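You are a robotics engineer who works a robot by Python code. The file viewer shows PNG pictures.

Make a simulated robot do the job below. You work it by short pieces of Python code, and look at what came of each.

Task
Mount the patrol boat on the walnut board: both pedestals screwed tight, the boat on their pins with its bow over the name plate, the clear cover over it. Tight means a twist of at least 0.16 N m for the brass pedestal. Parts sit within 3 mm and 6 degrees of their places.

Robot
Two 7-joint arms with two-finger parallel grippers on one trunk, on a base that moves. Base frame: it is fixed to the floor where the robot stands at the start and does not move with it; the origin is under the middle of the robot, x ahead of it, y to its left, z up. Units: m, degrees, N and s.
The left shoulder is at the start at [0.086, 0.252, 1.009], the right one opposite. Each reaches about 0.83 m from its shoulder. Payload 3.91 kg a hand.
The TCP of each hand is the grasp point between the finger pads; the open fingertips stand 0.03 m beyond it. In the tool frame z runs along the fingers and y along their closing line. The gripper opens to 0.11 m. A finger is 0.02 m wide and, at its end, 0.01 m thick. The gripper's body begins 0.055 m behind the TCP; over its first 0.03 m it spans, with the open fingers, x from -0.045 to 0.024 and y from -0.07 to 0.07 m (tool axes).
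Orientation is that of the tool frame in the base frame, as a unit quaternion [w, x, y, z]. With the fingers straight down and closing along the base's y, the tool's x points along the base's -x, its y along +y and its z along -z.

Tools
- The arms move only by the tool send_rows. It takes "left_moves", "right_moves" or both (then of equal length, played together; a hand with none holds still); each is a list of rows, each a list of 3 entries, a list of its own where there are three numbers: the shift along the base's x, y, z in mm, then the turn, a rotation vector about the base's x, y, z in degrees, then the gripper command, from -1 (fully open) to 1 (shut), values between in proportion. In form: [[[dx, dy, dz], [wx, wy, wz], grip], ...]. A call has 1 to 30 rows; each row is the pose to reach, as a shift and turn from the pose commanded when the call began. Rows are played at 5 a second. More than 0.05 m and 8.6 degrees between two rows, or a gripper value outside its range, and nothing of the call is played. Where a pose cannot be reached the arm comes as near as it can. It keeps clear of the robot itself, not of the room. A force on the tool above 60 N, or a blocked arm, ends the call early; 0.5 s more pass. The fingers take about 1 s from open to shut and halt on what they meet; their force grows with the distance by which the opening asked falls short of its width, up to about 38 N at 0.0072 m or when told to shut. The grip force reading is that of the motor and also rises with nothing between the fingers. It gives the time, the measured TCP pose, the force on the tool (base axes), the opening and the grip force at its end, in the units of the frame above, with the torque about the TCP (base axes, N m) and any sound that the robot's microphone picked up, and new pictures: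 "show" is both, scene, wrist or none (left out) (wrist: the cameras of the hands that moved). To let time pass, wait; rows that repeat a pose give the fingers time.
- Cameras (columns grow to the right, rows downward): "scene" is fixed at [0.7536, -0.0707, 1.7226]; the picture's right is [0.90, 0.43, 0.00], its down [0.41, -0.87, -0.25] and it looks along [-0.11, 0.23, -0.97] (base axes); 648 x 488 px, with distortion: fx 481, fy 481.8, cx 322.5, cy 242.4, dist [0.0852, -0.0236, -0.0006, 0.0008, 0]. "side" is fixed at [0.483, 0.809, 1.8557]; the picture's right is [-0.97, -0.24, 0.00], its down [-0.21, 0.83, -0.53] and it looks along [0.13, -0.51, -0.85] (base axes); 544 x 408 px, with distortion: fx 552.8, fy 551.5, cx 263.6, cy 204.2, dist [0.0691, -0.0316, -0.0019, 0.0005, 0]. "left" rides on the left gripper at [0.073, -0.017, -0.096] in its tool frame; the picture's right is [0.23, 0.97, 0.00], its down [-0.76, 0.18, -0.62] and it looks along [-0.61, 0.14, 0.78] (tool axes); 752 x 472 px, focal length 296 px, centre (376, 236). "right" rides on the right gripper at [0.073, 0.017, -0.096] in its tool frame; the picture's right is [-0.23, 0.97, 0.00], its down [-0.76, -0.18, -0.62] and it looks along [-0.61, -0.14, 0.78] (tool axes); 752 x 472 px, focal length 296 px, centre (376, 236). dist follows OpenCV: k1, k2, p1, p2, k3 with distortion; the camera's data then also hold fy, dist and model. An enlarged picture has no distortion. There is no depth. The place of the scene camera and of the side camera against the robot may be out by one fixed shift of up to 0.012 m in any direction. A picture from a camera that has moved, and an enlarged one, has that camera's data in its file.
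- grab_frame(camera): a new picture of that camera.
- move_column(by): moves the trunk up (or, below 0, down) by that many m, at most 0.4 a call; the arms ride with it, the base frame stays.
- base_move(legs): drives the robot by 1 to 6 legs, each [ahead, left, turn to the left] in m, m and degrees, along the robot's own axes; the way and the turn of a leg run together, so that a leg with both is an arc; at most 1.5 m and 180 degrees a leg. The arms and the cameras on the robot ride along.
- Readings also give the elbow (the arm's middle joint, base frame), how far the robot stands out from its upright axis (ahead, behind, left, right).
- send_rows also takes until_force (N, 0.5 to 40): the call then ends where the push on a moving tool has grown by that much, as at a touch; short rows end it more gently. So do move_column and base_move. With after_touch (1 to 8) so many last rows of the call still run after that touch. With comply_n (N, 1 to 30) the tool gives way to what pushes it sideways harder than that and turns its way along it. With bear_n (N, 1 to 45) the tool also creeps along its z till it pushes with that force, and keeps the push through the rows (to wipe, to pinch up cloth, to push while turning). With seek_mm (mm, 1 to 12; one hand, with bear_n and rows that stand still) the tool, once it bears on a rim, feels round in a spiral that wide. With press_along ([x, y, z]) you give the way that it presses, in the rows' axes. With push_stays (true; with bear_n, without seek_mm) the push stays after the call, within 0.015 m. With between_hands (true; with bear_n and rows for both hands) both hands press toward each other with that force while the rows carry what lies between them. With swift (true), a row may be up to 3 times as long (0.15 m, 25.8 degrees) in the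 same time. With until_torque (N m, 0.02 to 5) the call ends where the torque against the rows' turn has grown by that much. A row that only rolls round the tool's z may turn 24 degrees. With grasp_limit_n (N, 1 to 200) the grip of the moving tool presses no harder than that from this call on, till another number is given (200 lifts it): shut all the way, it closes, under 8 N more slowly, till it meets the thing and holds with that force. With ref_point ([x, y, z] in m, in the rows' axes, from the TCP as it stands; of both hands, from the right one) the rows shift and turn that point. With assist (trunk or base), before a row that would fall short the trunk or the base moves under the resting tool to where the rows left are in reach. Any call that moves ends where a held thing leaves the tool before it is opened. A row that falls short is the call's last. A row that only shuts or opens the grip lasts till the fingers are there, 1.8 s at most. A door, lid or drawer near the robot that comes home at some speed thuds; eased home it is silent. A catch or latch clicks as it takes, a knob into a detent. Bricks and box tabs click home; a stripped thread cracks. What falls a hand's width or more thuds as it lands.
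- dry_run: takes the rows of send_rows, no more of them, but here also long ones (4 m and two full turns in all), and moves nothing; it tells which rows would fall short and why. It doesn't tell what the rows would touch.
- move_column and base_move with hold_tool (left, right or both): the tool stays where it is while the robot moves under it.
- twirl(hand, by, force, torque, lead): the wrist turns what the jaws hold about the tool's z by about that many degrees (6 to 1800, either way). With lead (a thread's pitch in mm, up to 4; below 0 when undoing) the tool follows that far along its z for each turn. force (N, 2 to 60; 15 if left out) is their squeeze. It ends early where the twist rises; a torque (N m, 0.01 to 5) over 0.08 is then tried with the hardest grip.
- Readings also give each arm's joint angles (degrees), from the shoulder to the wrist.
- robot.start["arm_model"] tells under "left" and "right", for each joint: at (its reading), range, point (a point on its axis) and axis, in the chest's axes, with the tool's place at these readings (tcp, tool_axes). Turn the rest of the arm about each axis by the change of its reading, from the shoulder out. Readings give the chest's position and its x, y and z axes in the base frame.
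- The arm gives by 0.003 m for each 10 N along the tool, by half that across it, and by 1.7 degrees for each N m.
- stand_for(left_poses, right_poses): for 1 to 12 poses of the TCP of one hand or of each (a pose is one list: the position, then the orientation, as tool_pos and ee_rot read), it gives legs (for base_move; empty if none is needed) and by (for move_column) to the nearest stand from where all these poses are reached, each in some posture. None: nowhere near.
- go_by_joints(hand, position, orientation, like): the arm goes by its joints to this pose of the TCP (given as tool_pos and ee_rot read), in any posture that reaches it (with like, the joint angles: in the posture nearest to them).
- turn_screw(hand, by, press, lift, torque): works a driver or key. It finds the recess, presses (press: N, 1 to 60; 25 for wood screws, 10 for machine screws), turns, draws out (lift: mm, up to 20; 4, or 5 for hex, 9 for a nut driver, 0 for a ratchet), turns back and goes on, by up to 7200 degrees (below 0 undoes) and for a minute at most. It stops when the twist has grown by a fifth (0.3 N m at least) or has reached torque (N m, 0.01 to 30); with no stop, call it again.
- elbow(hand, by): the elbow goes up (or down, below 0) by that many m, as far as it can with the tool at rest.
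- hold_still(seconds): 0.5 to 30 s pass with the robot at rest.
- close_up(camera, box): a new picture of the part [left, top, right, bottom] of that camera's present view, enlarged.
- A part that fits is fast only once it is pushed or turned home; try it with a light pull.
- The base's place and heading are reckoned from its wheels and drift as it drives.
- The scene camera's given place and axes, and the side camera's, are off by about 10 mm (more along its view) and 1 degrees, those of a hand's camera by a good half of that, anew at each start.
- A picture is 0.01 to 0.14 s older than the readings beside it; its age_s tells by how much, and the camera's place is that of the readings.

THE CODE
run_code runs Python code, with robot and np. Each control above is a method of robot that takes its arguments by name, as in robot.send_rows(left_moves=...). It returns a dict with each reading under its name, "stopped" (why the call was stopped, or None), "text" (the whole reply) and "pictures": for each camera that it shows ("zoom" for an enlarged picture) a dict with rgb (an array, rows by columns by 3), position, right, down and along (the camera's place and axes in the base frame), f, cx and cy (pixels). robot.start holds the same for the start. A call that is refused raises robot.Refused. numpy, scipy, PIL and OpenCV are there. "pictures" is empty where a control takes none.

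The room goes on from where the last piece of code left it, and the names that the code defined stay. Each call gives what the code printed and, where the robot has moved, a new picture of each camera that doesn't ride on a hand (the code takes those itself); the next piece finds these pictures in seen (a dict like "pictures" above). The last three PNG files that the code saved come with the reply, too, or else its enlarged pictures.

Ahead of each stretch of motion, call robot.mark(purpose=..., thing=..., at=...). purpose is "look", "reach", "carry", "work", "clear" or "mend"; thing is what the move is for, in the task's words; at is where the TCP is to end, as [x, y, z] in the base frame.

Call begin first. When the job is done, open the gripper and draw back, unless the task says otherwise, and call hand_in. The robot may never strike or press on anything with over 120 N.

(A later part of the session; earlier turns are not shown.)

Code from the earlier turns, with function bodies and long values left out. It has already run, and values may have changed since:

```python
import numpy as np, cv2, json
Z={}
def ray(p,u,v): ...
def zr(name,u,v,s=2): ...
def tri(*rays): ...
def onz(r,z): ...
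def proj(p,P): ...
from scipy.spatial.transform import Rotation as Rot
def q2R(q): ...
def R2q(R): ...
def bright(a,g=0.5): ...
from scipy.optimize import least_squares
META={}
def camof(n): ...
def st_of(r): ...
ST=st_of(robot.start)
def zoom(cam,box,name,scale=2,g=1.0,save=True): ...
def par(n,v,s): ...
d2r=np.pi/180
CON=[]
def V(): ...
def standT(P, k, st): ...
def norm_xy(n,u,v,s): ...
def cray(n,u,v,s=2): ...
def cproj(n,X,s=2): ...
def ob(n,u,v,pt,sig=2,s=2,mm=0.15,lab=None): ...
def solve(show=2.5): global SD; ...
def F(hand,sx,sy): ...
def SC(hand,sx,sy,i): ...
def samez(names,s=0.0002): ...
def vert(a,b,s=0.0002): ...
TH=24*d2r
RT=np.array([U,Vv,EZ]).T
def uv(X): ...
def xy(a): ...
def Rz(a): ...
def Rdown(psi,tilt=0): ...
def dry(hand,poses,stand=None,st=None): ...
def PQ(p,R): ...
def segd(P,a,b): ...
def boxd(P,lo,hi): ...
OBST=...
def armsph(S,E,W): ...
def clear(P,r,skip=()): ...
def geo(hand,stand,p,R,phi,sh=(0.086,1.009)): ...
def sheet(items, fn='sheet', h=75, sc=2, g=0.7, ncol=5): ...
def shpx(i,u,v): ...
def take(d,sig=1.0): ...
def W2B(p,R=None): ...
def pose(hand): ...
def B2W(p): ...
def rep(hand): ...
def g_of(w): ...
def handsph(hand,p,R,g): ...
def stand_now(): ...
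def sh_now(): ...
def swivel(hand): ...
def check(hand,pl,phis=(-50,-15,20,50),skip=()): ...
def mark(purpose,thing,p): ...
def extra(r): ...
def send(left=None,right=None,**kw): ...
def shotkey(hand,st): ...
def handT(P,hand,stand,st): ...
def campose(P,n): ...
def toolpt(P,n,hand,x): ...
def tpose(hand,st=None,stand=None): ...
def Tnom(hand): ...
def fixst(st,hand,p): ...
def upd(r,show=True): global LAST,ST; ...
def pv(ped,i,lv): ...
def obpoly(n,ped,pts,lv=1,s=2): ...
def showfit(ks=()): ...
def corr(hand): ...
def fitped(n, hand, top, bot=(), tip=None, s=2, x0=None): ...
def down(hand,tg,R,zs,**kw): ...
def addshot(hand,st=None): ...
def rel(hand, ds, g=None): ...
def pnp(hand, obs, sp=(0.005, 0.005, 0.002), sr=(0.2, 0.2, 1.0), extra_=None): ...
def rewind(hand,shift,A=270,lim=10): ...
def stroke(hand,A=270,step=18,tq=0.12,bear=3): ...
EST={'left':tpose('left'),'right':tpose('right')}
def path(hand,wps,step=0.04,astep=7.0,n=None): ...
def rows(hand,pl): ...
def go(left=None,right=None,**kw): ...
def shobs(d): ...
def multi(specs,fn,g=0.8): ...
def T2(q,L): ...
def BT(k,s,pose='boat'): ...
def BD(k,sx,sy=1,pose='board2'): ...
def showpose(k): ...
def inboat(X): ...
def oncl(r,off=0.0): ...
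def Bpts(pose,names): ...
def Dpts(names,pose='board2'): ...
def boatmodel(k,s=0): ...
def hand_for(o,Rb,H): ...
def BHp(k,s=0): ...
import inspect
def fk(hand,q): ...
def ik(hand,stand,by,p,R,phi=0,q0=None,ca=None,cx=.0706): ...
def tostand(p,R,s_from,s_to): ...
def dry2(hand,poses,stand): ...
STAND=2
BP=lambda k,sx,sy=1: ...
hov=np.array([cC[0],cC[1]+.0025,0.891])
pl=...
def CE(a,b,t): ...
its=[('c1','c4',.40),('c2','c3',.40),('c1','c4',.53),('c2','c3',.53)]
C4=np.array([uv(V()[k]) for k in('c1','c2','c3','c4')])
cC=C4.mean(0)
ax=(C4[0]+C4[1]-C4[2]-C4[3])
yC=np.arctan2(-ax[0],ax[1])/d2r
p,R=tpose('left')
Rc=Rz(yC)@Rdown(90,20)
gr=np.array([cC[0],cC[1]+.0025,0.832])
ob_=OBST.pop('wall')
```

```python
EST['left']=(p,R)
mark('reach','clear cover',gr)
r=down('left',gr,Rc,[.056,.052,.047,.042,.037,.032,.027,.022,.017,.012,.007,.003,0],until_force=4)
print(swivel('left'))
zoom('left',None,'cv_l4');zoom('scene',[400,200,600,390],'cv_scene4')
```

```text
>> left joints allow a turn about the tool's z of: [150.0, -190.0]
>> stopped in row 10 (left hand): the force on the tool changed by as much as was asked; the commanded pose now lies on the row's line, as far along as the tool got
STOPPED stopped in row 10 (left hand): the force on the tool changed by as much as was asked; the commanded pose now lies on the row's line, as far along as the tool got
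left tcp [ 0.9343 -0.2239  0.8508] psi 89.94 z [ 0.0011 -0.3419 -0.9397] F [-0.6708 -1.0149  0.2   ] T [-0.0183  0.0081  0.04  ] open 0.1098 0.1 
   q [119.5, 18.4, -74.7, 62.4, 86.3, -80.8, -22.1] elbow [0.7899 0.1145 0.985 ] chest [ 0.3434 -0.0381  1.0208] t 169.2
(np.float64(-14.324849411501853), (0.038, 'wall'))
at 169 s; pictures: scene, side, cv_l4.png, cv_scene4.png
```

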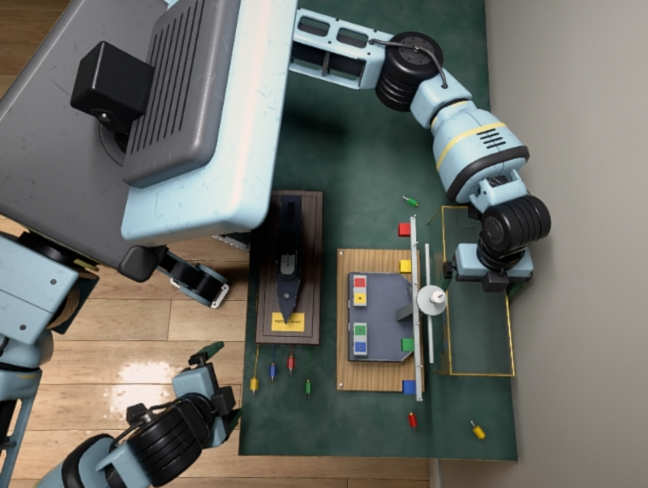

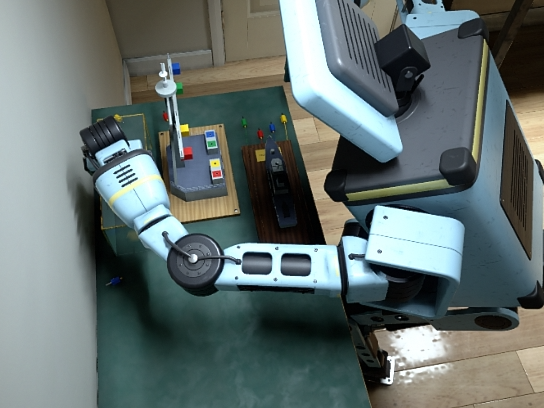

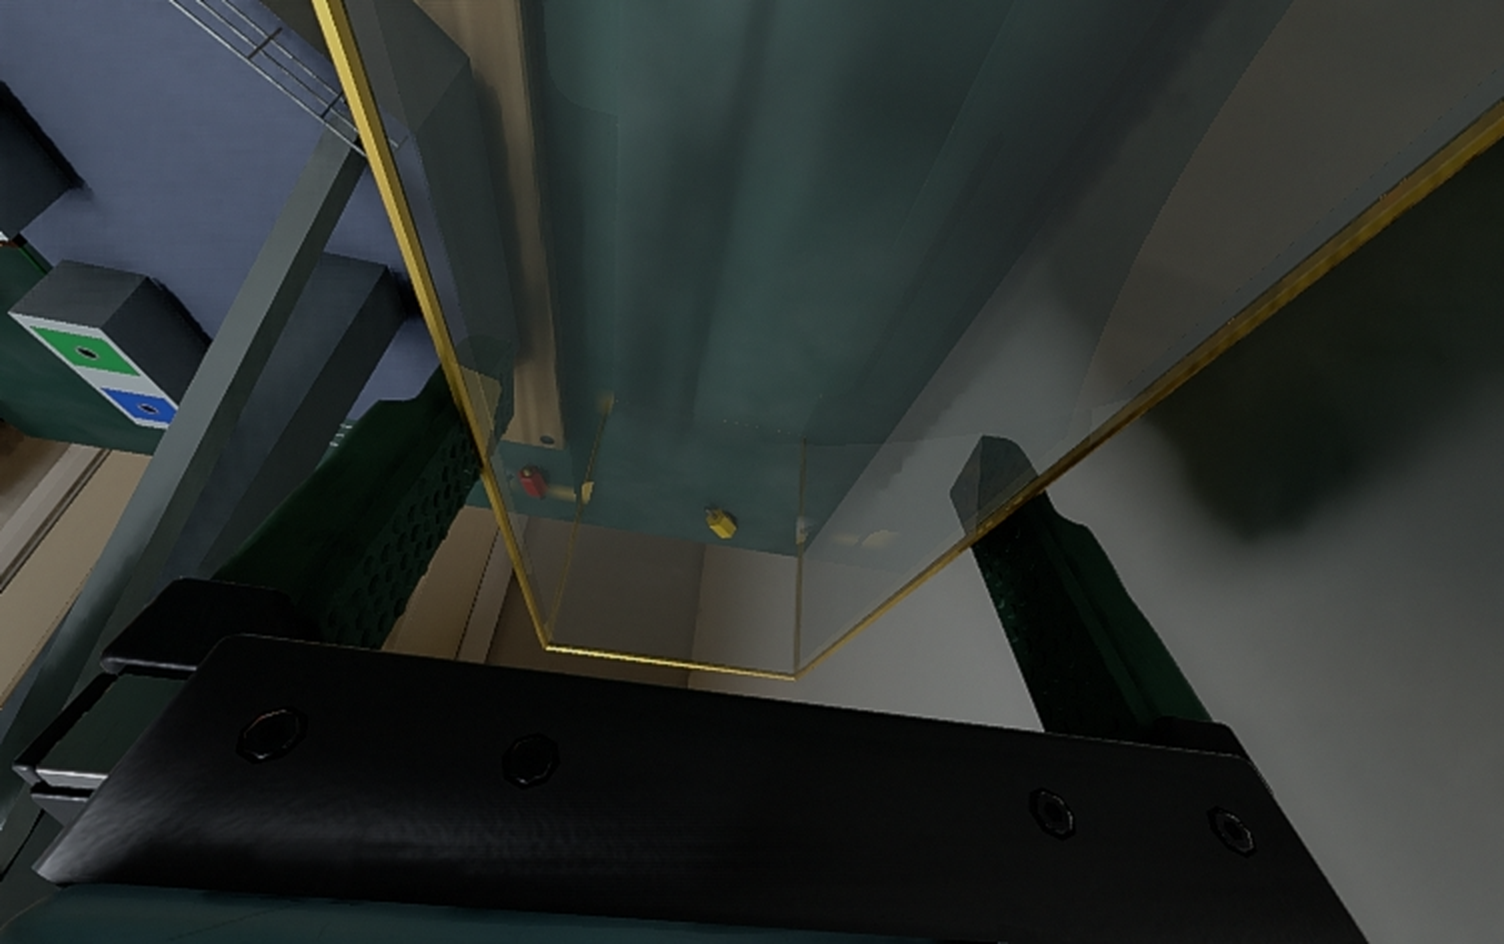

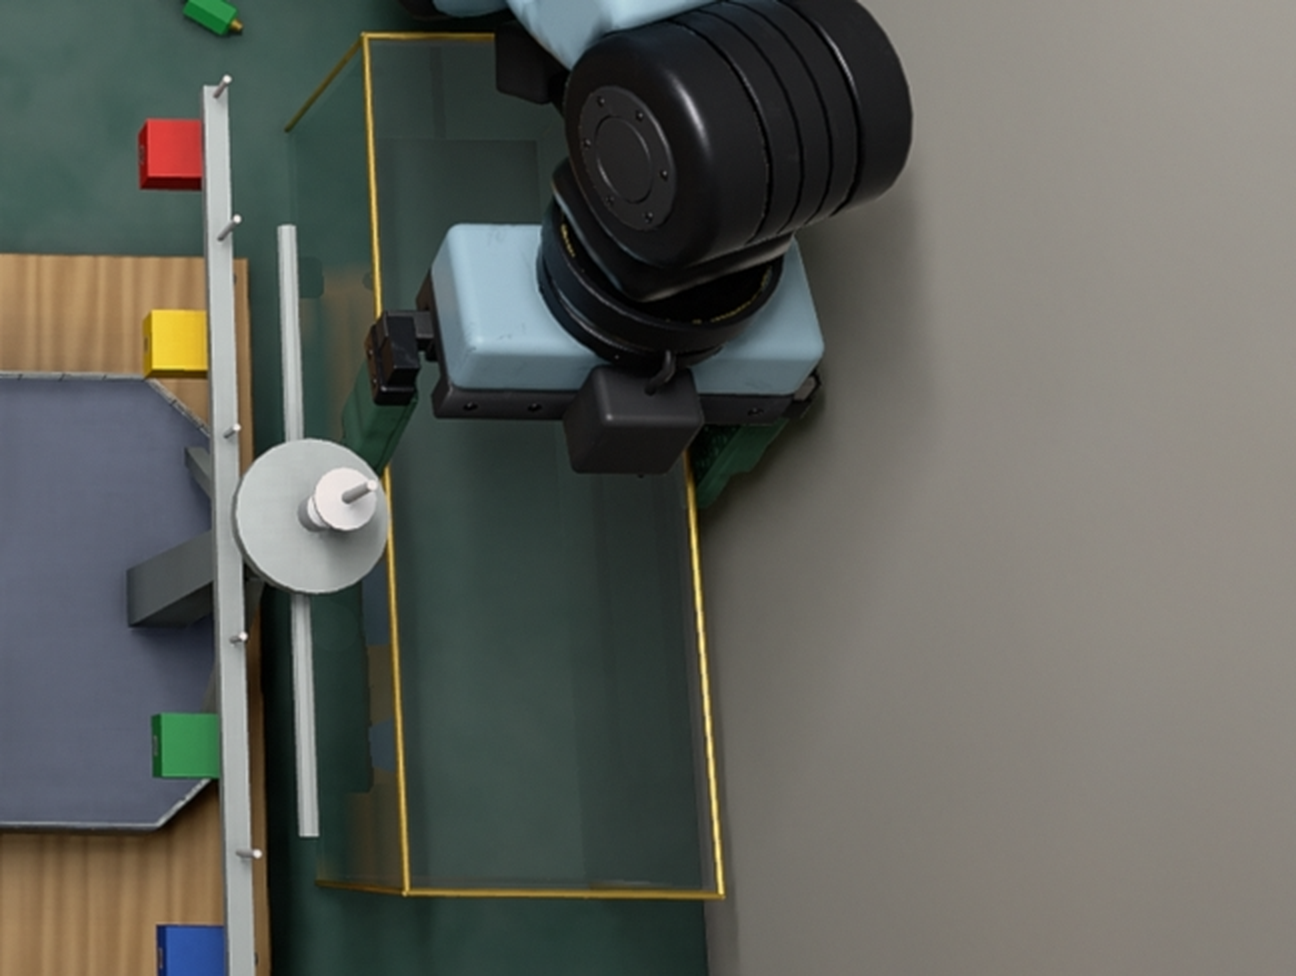

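```python
its=[('c1','c4',.40),('c2','c3',.42),('c1','c4',.53),('c2','c3',.55)]
sheet([('left',k) for k in('c3','c4','c3b','c4b','sc4','k_b')]+[('left',('e%d'%i,CE(*a)(V(),None))) for i,a in enumerate(its)],h=100,sc=2,ncol=5,g=0.7)
```

```text
at 169 s; pictures: sheet.png
```

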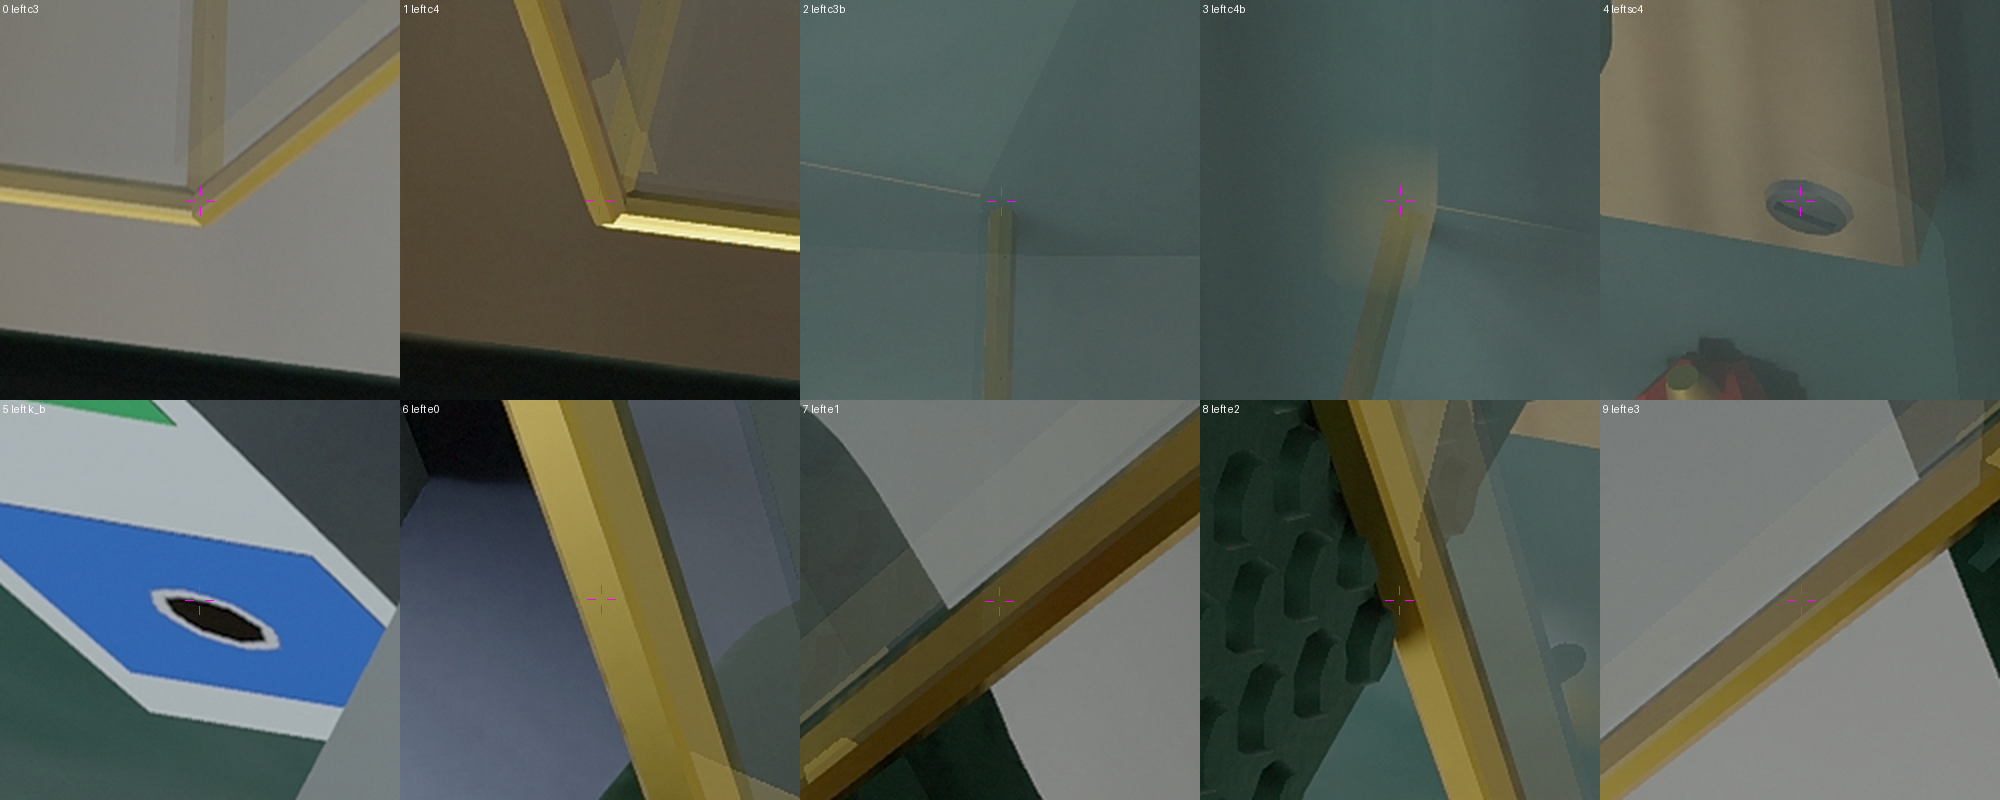

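```python
addshot('left')
take({0:(203,208),1:(611,209),2:(1002,214),3:(1404,216),4:(1806,213),5:(215,620)})
for i,px in enumerate(((633,600),(1000,625),(1457,700),(1800,620))):
    par('tcf%d'%i,its[i][2],1.0);ob(*shpx(6+i,*px),CE(its[i][0],its[i][1],'tcf%d'%i),sig=1.5,s=1,lab='cedge',mm=.08)
solve(2.5)
C4=np.array([uv(V()[k]) for k in('c1','c2','c3','c4')]);cC=C4.mean(0);ax=(C4[0]+C4[1]-C4[2]-C4[3]);yC=np.arctan2(-ax[0],ax[1])/d2r;print(C4,cC,yC)
p,R=tpose('left');print(p,R,EST['left'][0]);print(Rot.from_matrix(Rc@R.T).as_rotvec()/d2r)
```

```text
rms 0.3967250169960044 cost 97.74109951043793
[[ 0.8781 -0.0748  0.8467]
 [ 0.9843 -0.0744  0.8468]
 [ 0.9857 -0.3743  0.8466]
 [ 0.8797 -0.3748  0.8466]] [ 0.932  -0.2246  0.8467] 0.2807427336750481
[ 0.9335 -0.2228  0.8507] [[ 0.0002  1.      0.0027]
 [ 0.9401  0.0007 -0.3409]
 [-0.3409  0.0026 -0.9401]] [ 0.9343 -0.2239  0.8508]
[-0.0679  0.1471  0.2452]
at 169 s; pictures: none, as the robot has not moved
```

```python
EST['left']=(p,R)
gr=np.array([cC[0]+.0002,-.2226,0.833])
r=down('left',gr,Rc,[.0175,.015,.011,.007,.003,0],until_force=5)
if not r['stopped']:
    r=send(left=rel('left',[(0,0,0)],1.0),grasp_limit_n=28)
zoom('left',None,'cv_l5')
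```

```text
>> left joints allow a turn about the tool's z of: [150.0, -190.0]
left tcp [ 0.9326 -0.2236  0.8346] psi 90.38 z [ 0.0023 -0.3394 -0.9406] F [ 0.5381 -0.0207 -0.8   ] T [-0.0132 -0.0051 -0.02  ] open 0.1098 0.0 
   q [118.0, 18.6, -75.0, 63.0, 85.2, -79.4, -21.4] elbow [0.791  0.1171 0.9772] chest [ 0.3432 -0.038   1.0208] t 170.8
>> left_mean force: [-0.41, -0.06, 0.46]
>> right_mean force: [-0.07, -0.08, -0.22]
>> left joints allow a turn about the tool's z of: [150.0, -190.0]
left tcp [ 0.9322 -0.223   0.8342] psi 90.55 z [ 0.0033 -0.3477 -0.9376] F [-1.1876  0.5288  1.6   ] T [ 0.0151 -0.1381  0.    ] open 0.1057 22.4 
   q [117.8, 18.8, -74.8, 63.3, 85.2, -79.1, -21.4] elbow [0.7916 0.1152 0.9746] chest [ 0.3429 -0.0379  1.0208] t 171.8
at 172 s; pictures: scene, side, cv_l5.png
```

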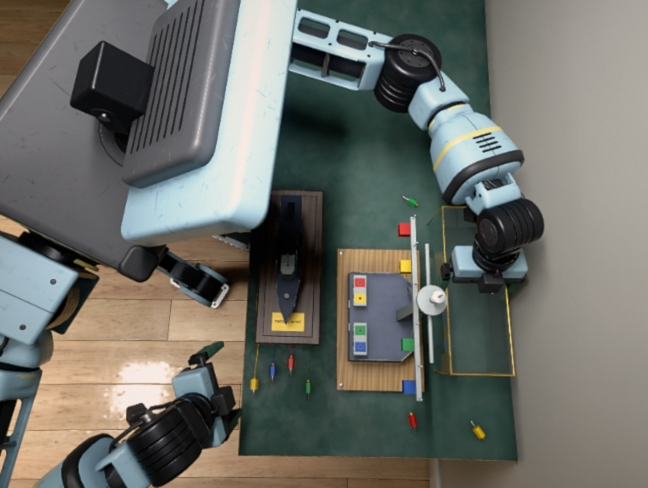

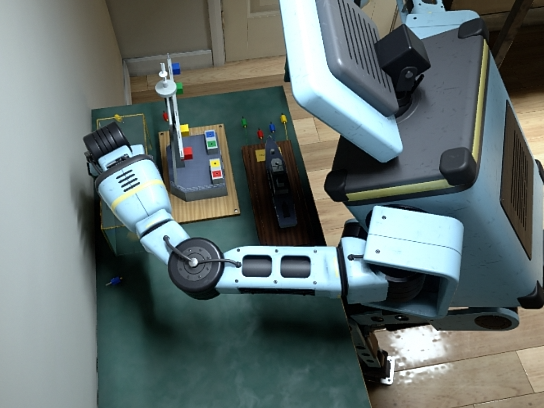

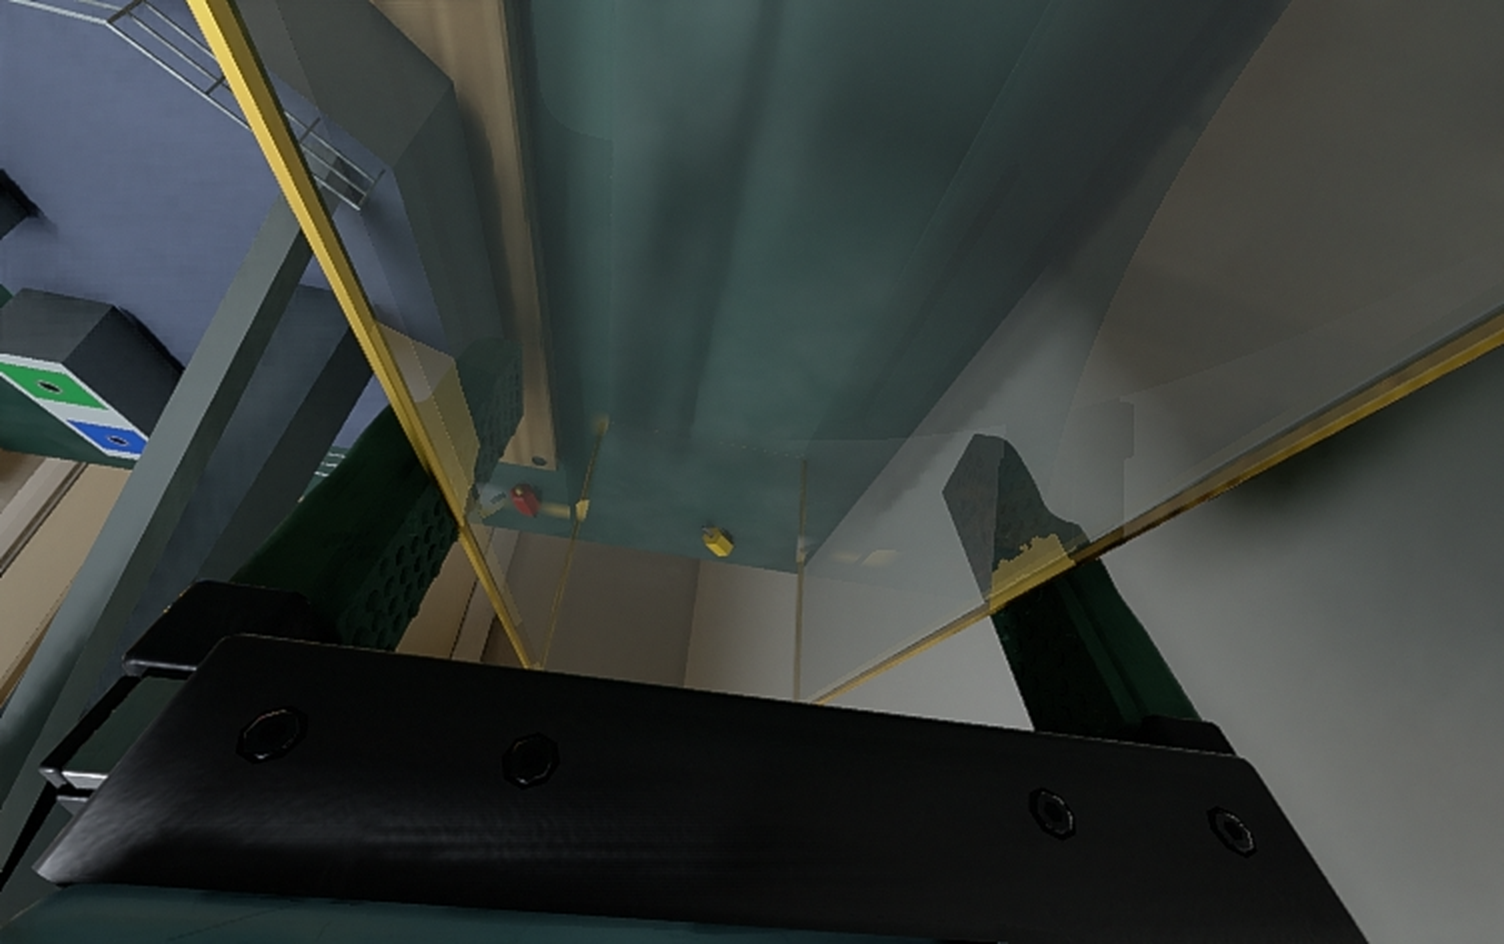

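```python
zoom('side',[270,20,544,260],'cv_side5');zoom('scene',[0,120,260,330],'cv_scene5')
its=[('c1','c4',.38),('c2','c3',.40),('c1','c4',.7),('c2','c3',.7)]
sheet([('left',k) for k in('c3b','c4b','sc4','k_b')]+[('left',('e%d'%i,CE(*a)(V(),None))) for i,a in enumerate(its)],h=80,sc=3,ncol=4,g=0.7)
```

```text
at 172 s; pictures: cv_side5.png, cv_scene5.png, sheet.png
```

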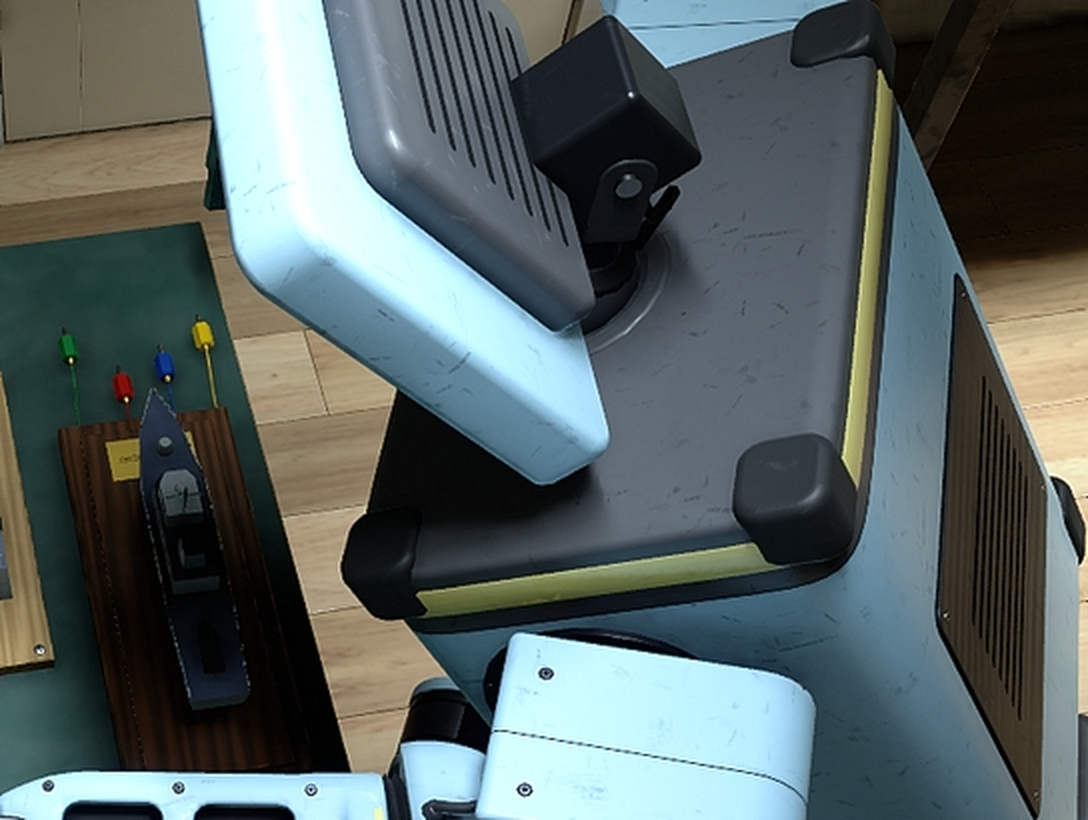

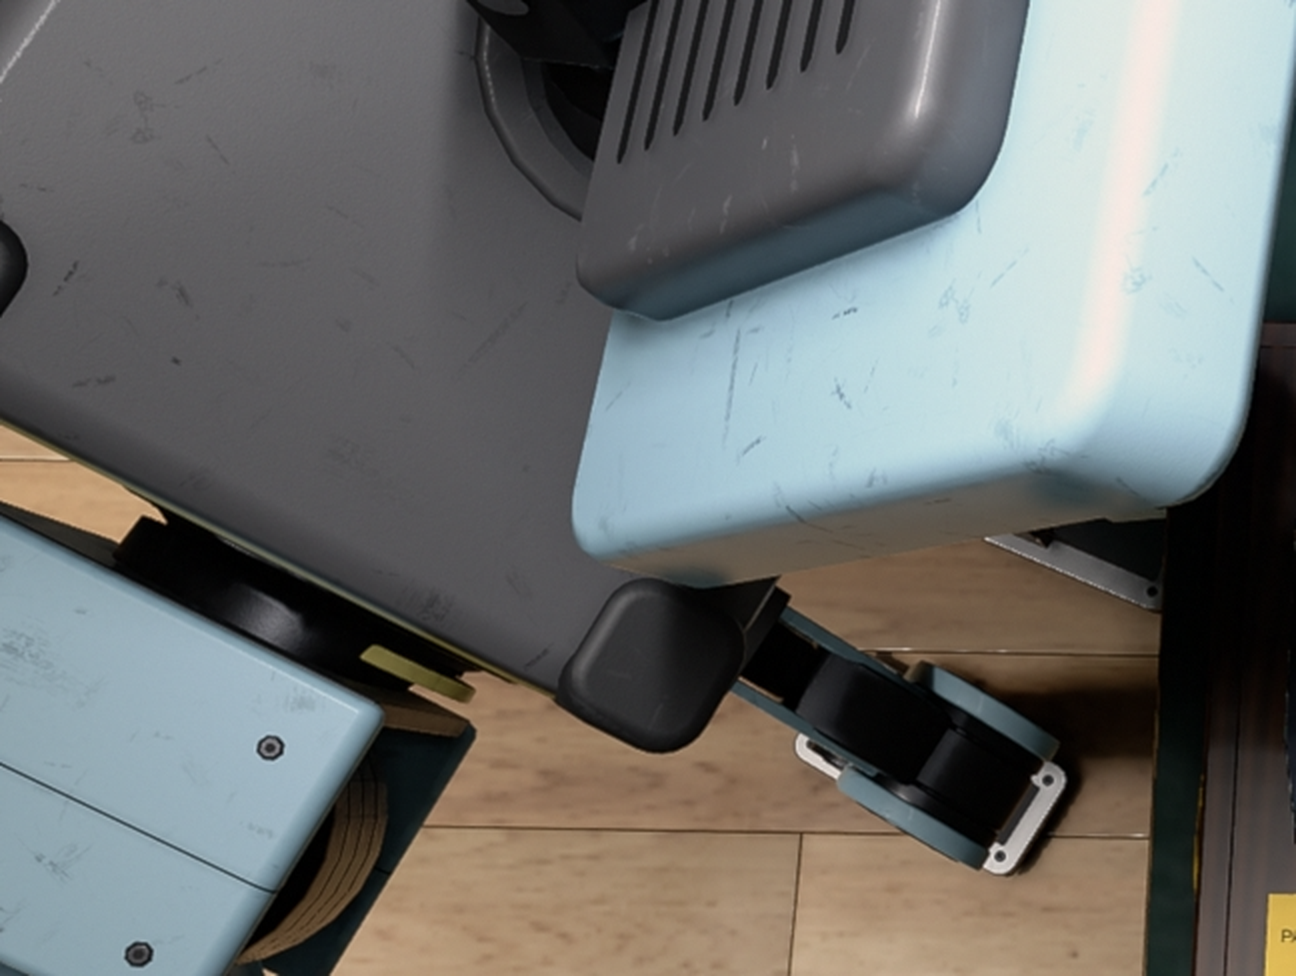

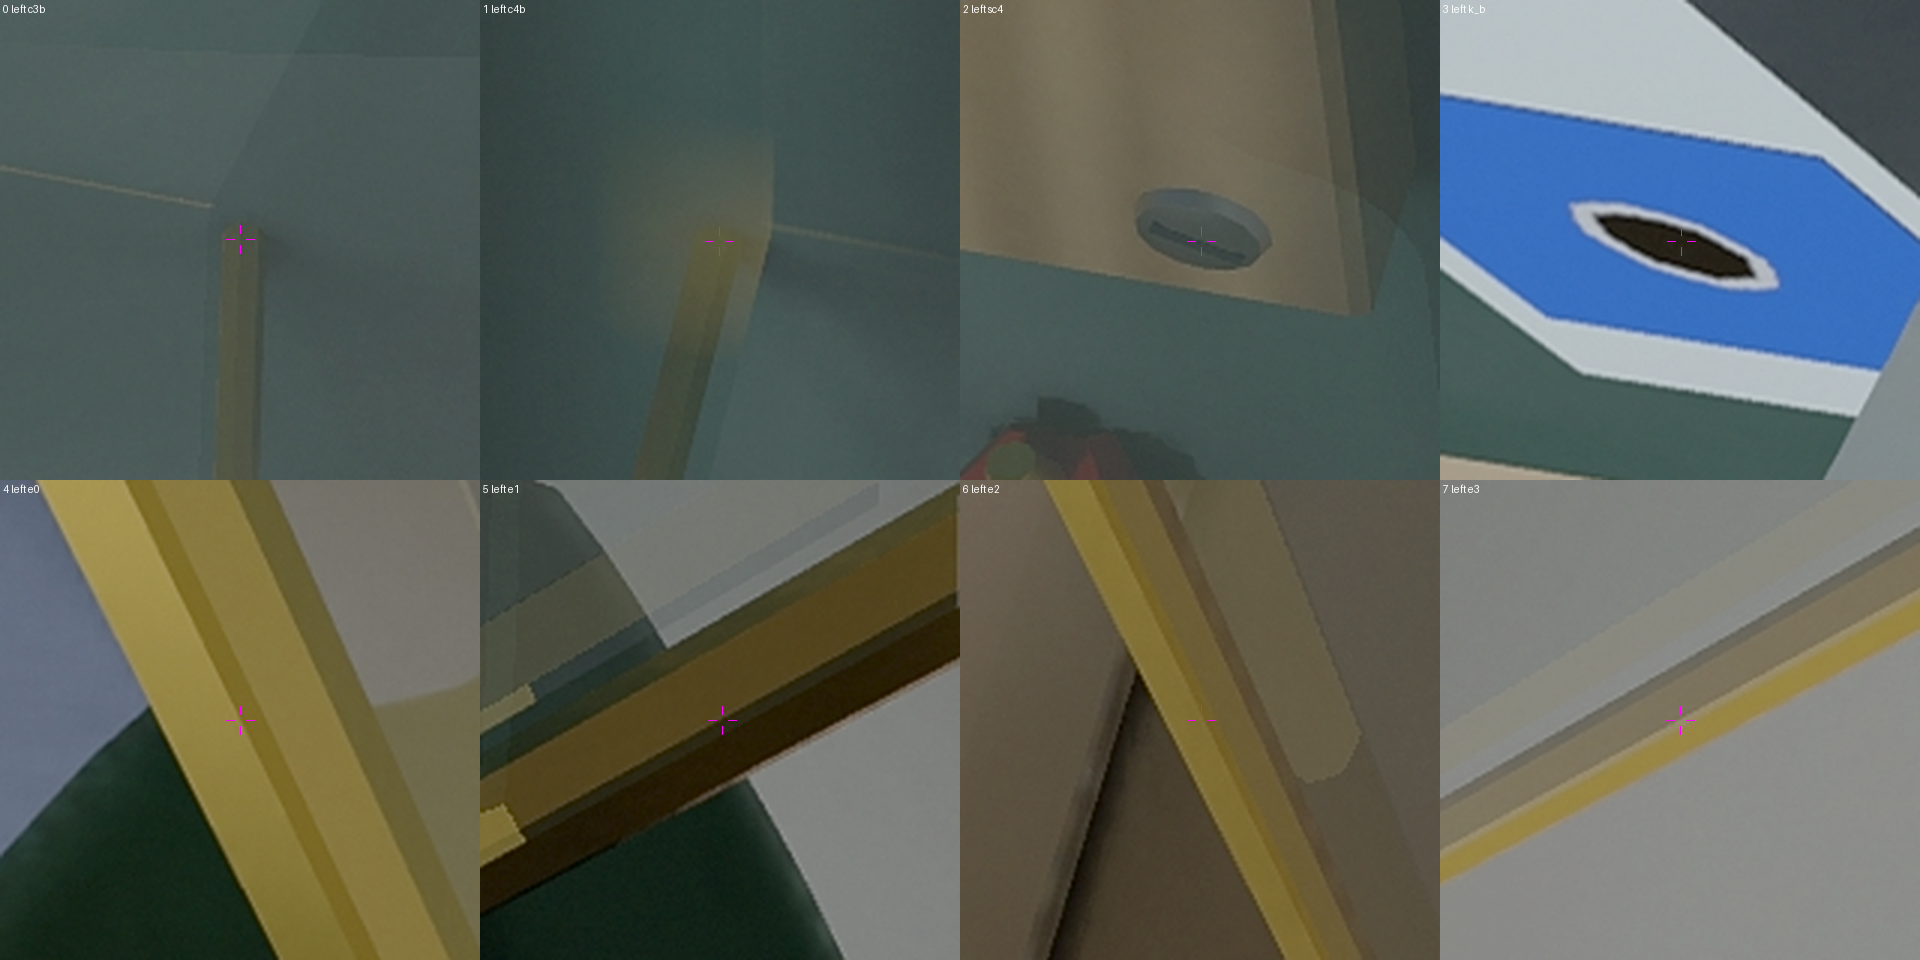

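```python
addshot('left')
take({2:(1198,243),3:(1674,246)});take({0:(241,236),1:(717,239)},sig=2)
epx=((268,720),(722,704),(1220,720),(1680,706))
CD=np.array([.05305,.14995,.1273])
CM={'c1':(-1,1,1),'c2':(1,1,1),'c3':(1,-1,1),'c4':(-1,-1,1)};CM.update({k+'b':(*v[:2],0) for k,v in list(CM.items())})
cov_obs=[(*shpx(0,241,236),'c3b'),(*shpx(1,717,239),'c4b')]+[(*shpx(4+i,*px),its[i][:2]) for i,px in enumerate(epx)]
solve(2.5)
p,R=tpose('left');EST['left']=(p,R);print(p,R)
CH0=(R.T@(np.array([cC[0],cC[1],.7194])-p),R.T@Rz(yC))
def fitcov(obs,H0,sp=.002,sr=1.0):
    P=V();L=[]
    for n,u_,v_,k in obs:
        m=META[n];p,R=tpose('left',m['st'],m['stand']);Rc_,t=campose(P,n);a=np.r_[norm_xy(n,u_,v_,1),1]
        L.append((R.T@(uv(t)-p),R.T@RT.T@Rc_,a,k,Z[n]['f']))
    def f(x):
        t0=H0[0]+H0[1]@x[:3];R0=H0[1]@cv2.Rodrigues(x[3:].copy())[0];o=[]
        for t,Q,a,k,ff in L:
            X=lambda k:(t0+R0@(CD*CM[k])-t)@Q
            if isinstance(k,str): q=X(k);o+=list((q[:2]/q[2]-a[:2])*ff)
            else: nn=np.cross(X(k[0]),X(k[1]));o.append(nn@a/np.linalg.norm(nn[:2])*ff/2)
        return np.r_[o,x[:3]/sp,x[3:]/(sr*d2r)]
    r=least_squares(f,np.zeros(6),x_scale=.001);x=r.x
    print('cover shift',x[:3],'turn',x[3:]/d2r,'res',np.round(r.fun[:-6],1),'sd',np.sqrt(np.diag(np.linalg.inv(r.jac.T@r.jac))))
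    return H0[0]+H0[1]@x[:3],H0[1]@cv2.Rodrigues(x[3:].copy())[0]
CH=fitcov(cov_obs,CH0,.001,.3);print(CH)
# chest
A_,b_=standT(V(),STAND,ST);Rch=RT.T@A_@np.array(ST['chest axes']).T;tch=B2W(ST['chest position'])
def inch(ray,m=1): return (Rch.T@(uv(ray[0])-tch))*[1,m,1],(Rch.T@uv(ray[1]))*[1,m,1]
cap=tri(inch(cray('cv_side5',385,562)),inch(cray('cv_scene5',650,665),-1));print(cap,tch+Rch@cap[0])
cap2=tri(inch(cray('cv_side5',795,498)),inch(cray('cv_side5',845,38),-1));print(cap2)
```

```text
rms 0.39525760280290806 cost 97.94271541074015
[ 0.9322 -0.2232  0.8341] [[-0.0082  1.      0.004 ]
 [ 0.9376  0.0091 -0.3477]
 [-0.3477  0.0009 -0.9376]]
cover shift [ 0.0002 -0.0007 -0.0005] turn [ 0.0437  0.0313 -0.0385] res [-0.4 -0.6  0.6  0.1  0.2 -0.2 -0.8  0.7] sd [0.0001 0.0004 0.0001 0.0015 0.0019 0.001 ]
(array([ 0.0381, -0.0002,  0.1087]), array([[-0.004 ,  0.9373, -0.3485],
       [ 1.    ,  0.0049,  0.0014],
       [ 0.003 , -0.3484, -0.9373]]))
(array([0.0944, 0.1499, 0.1118]), [0.0015117767624244524, 0.0015164885094264714]) [0.5354 0.0361 1.0577]
(array([-0.1135,  0.1541,  0.115 ]), [0.00010510329019565242, 0.0001074875839523016])
at 172 s; pictures: none, as the robot has not moved
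```

```python
OBST.pop('cover',None)
OB2=dict(OBST)
OB2['chest']=lambda P:boxd((P-tch)@Rch,(-.14,-.178,-.5),(.122,.178,.137))
OB2['plate']=lambda P:boxd(P,(.689,-.411,.7),(.857,-.133,.732))
OB2['plugs']=lambda P:np.minimum(boxd(P,(.83,-.05,.7),(.87,-.01,.732)),boxd(P,(.96,-.035,.7),(1.0,.005,.732)))
OB2['strut']=lambda P:segd(P,(.835,-.225,.775),(.81,-.27,.97))-.006
OB2.pop('table')
g1=np.linspace(-1,1,7);g2=np.linspace(-1,1,21);g3=np.linspace(0,1,9)
CP=np.array([(a,b,c) for a in g1 for b in g2 for c in g3 if abs(a)==1 or abs(b)==1 or c==1])*CD
def covclear(p,R):
    P=p+(CH[0]+CP@CH[1].T)@R.T;o={k:round(float(f(P).min()),3) for k,f in OB2.items()}
    return sorted(o.items(),key=lambda a:a[1])[:3]
q_=V()['board2'];cD=uv([q_[0],q_[1],0]);yD=(q_[2]-TH)/d2r
pS,RS=hand_for(np.array([cD[0],cD[1],.7355]),Rz(yD),CH);print(pS,RS)
p,R=EST['left']
wp=[(p+[0,0,.035],R,1),(np.array([.933,-.14,.885]),R,1),(np.array([.925,-.03,.888]),R,1),(np.array([.85,.03,.90]),R,1),(np.array([.75,.03,.925]),RS,1),(np.array([.688,-.05,.97]),RS,1),(np.array([.66,-.135,.992]),RS,1),(np.array([pS[0],pS[1],.99]),RS,1)]
pl=path('left',wp,step=.034);print(len(pl))
for a,b,g in pl: print(a,covclear(a,b),clear(*handsph('left',a,b,-.92)),geo('left',stand_now(),a,b,-15,sh_now()))
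print(robot.dry_run(left_moves=rows('left',pl))['text'])
```

```text
[ 0.5921 -0.1647  0.8507] [[ 0.0047  1.     -0.0002]
 [ 0.9373 -0.0045 -0.3485]
 [-0.3485  0.0014 -0.9373]]
23
[ 0.9322 -0.2232  0.8481] [('plate', 0.022), ('plugs', 0.027), ('bridge', 0.039)] (0.019, 'wall') (np.float64(0.5790938912967281), (0.041, 'wall'))
[ 0.9322 -0.2232  0.8686] [('plate', 0.031), ('plugs', 0.035), ('bridge', 0.039)] (0.019, 'wall') (np.float64(0.5800541023058235), (0.041, 'wall'))
[ 0.9325 -0.2036  0.8782] [('plugs', 0.033), ('plate', 0.038), ('bridge', 0.039)] (0.019, 'wall') (np.float64(0.5695557717407933), (0.04, 'wall'))
[ 0.9329 -0.1616  0.8836] [('plugs', 0.036), ('bridge', 0.04), ('strut', 0.04)] (0.018, 'wall') (np.float64(0.5474765278817257), (0.04, 'wall'))
[ 0.9328 -0.1248  0.8856] [('plugs', 0.039), ('bridge', 0.04), ('strut', 0.04)] (0.019, 'wall') (np.float64(0.5294797619906655), (0.04, 'wall'))
[ 0.9313 -0.0888  0.8864] [('strut', 0.038), ('bridge', 0.039), ('plugs', 0.039)] (0.02, 'wall') (np.float64(0.5124467717239068), (0.041, 'wall'))
[ 0.9284 -0.0543  0.8871] [('bridge', 0.036), ('strut', 0.039), ('plugs', 0.04)] (0.023, 'wall') (np.float64(0.49660838043078775), (0.044, 'wall'))
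[ 0.9239 -0.0256  0.8883] [('bridge', 0.034), ('plugs', 0.041), ('plate', 0.043)] (0.028, 'wall') (np.float64(0.48303082875865966), (0.049, 'wall'))
[0.9043 0.0022 0.8914] [('bridge', 0.042), ('plate', 0.044), ('plugs', 0.044)] (0.047, 'wall') (np.float64(0.4568865865937476), (0.069, 'wall'))
[0.8725 0.0242 0.8962] [('plate', 0.049), ('plugs', 0.05), ('boxes', 0.061)] (0.079, 'wall') (np.float64(0.42166335945843186), (0.1, 'wall'))
[0.8411 0.03   0.9017] [('boxes', 0.053), ('plate', 0.056), ('plugs', 0.06)] (0.11, 'wall') (np.float64(0.3912436375940977), (0.132, 'wall'))
[0.8067 0.03   0.9088] [('boxes', 0.047), ('yard', 0.054), ('plate', 0.062)] (0.136, 'yard') (np.float64(0.3601787033760081), (0.166, 'wall'))
[0.772  0.03   0.9174] [('boxes', 0.04), ('yard', 0.046), ('bridge', 0.068)] (0.134, 'boat') (np.float64(0.330125155038292), (0.196, 'yard'))
[0.7446 0.0293 0.9275] [('boxes', 0.032), ('yard', 0.035), ('bridge', 0.069)] (0.124, 'boat') (np.float64(0.3083014575323583), (0.204, 'yard'))
[0.7227 0.0127 0.9412] [('boxes', 0.01), ('yard', 0.026), ('boat', 0.054)] (0.118, 'boat') (np.float64(0.2992289945896713), (0.202, 'yard'))
[ 0.704  -0.0171  0.9565] [('boxes', 0.017), ('yard', 0.033), ('boat', 0.043)] (0.107, 'yard') (np.float64(0.30213524599052777), (0.193, 'yard'))
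[ 0.6888 -0.0483  0.9694] [('boat', 0.028), ('boxes', 0.032), ('yard', 0.046)] (0.081, 'yard') (np.float64(0.31199293059554684), (0.182, 'wall'))
[ 0.6784 -0.0803  0.9801] [('boat', 0.02), ('boxes', 0.042), ('yard', 0.056)] (0.06, 'boxes') (np.float64(0.32829262983957647), (0.172, 'wall'))
[ 0.6699 -0.1146  0.9891] [('boat', 0.021), ('boxes', 0.05), ('mast', 0.062)] (0.041, 'boxes') (np.float64(0.3493697317310608), (0.161, 'yard'))
[ 0.6565 -0.1387  0.992 ] [('boat', 0.021), ('boxes', 0.064), ('chest', 0.064)] (0.047, 'boxes') (np.float64(0.36009886561231047), (0.149, 'yard'))
[ 0.6295 -0.1548  0.9917] [('boat', 0.021), ('chest', 0.05), ('bridge', 0.085)] (0.072, 'boxes') (np.float64(0.3587399543754963), (0.145, 'yard'))
[ 0.6053 -0.1623  0.9908] [('boat', 0.033), ('chest', 0.035), ('bridge', 0.093)] (0.096, 'boxes') (np.float64(0.3540130806250464), (0.143, 'yard'))
[ 0.5921 -0.1647  0.99  ] [('chest', 0.027), ('boat', 0.043), ('bridge', 0.1)] (0.109, 'boxes') (np.float64(0.3506896194883696), (0.144, 'yard'))
every row is in reach
at 172 s; pictures: scene, side
```

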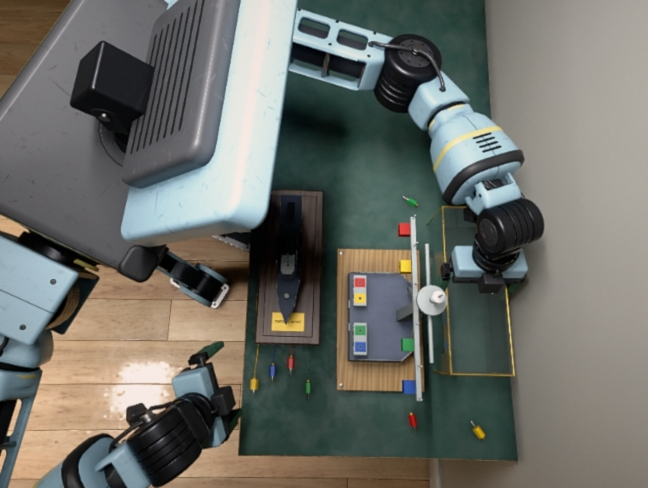

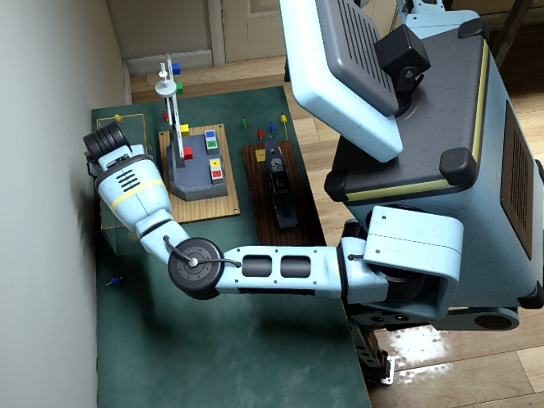

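```python
OBST['boat']=OB2['boat']=lambda P:np.minimum(np.minimum(boxd(P,(.568,-.297,.7),(.616,-.04,.812)),boxd(P,(.577,-.235,.7),(.607,-.123,.834))),boxd(P,(.578,-.193,.7),(.606,-.166,.856)))
mark('carry','clear cover',pS)
p,R=EST['left']
r=down('left',p,R,[.002,.005,.010,.017,.024,.030,.034])
zoom('left',None,'cv_l6')
CHp=lambda k,H=None:(lambda P,n:toolpt(P,n,'left',(H or CH)[0]+(H or CH)[1]@(CD*(CM[k] if isinstance(k,str) else k))))
def CW(k,lab=None):
    p,R=tpose('left');return (lab or str(k),xy(p+R@(CH[0]+CH[1]@(CD*(CM[k] if isinstance(k,str) else k)))))
EDG=[(-1,.24,1),(1,.2,1),(-1,-.4,1),(1,-.4,1)]
sheet([('left',CW(k)) for k in['c3b','c4b']+EDG],h=80,sc=3,ncol=4,g=0.7)
```

```text
>> left joints allow a turn about the tool's z of: [150.0, -190.0]
left tcp [ 0.9319 -0.2227  0.8672] psi 90.54 z [-0.0012 -0.3485 -0.9373] F [ 0.1827 -0.0813 -5.2   ] T [0.0041 0.0091 0.03  ] open 0.1058 23.1 
   q [120.4, 18.5, -73.1, 62.9, 86.2, -82.5, -21.0] elbow [0.7935 0.1168 0.9891] chest [ 0.3435 -0.038   1.0207] t 173.7
at 174 s; pictures: scene, side, cv_l6.png, sheet.png
```

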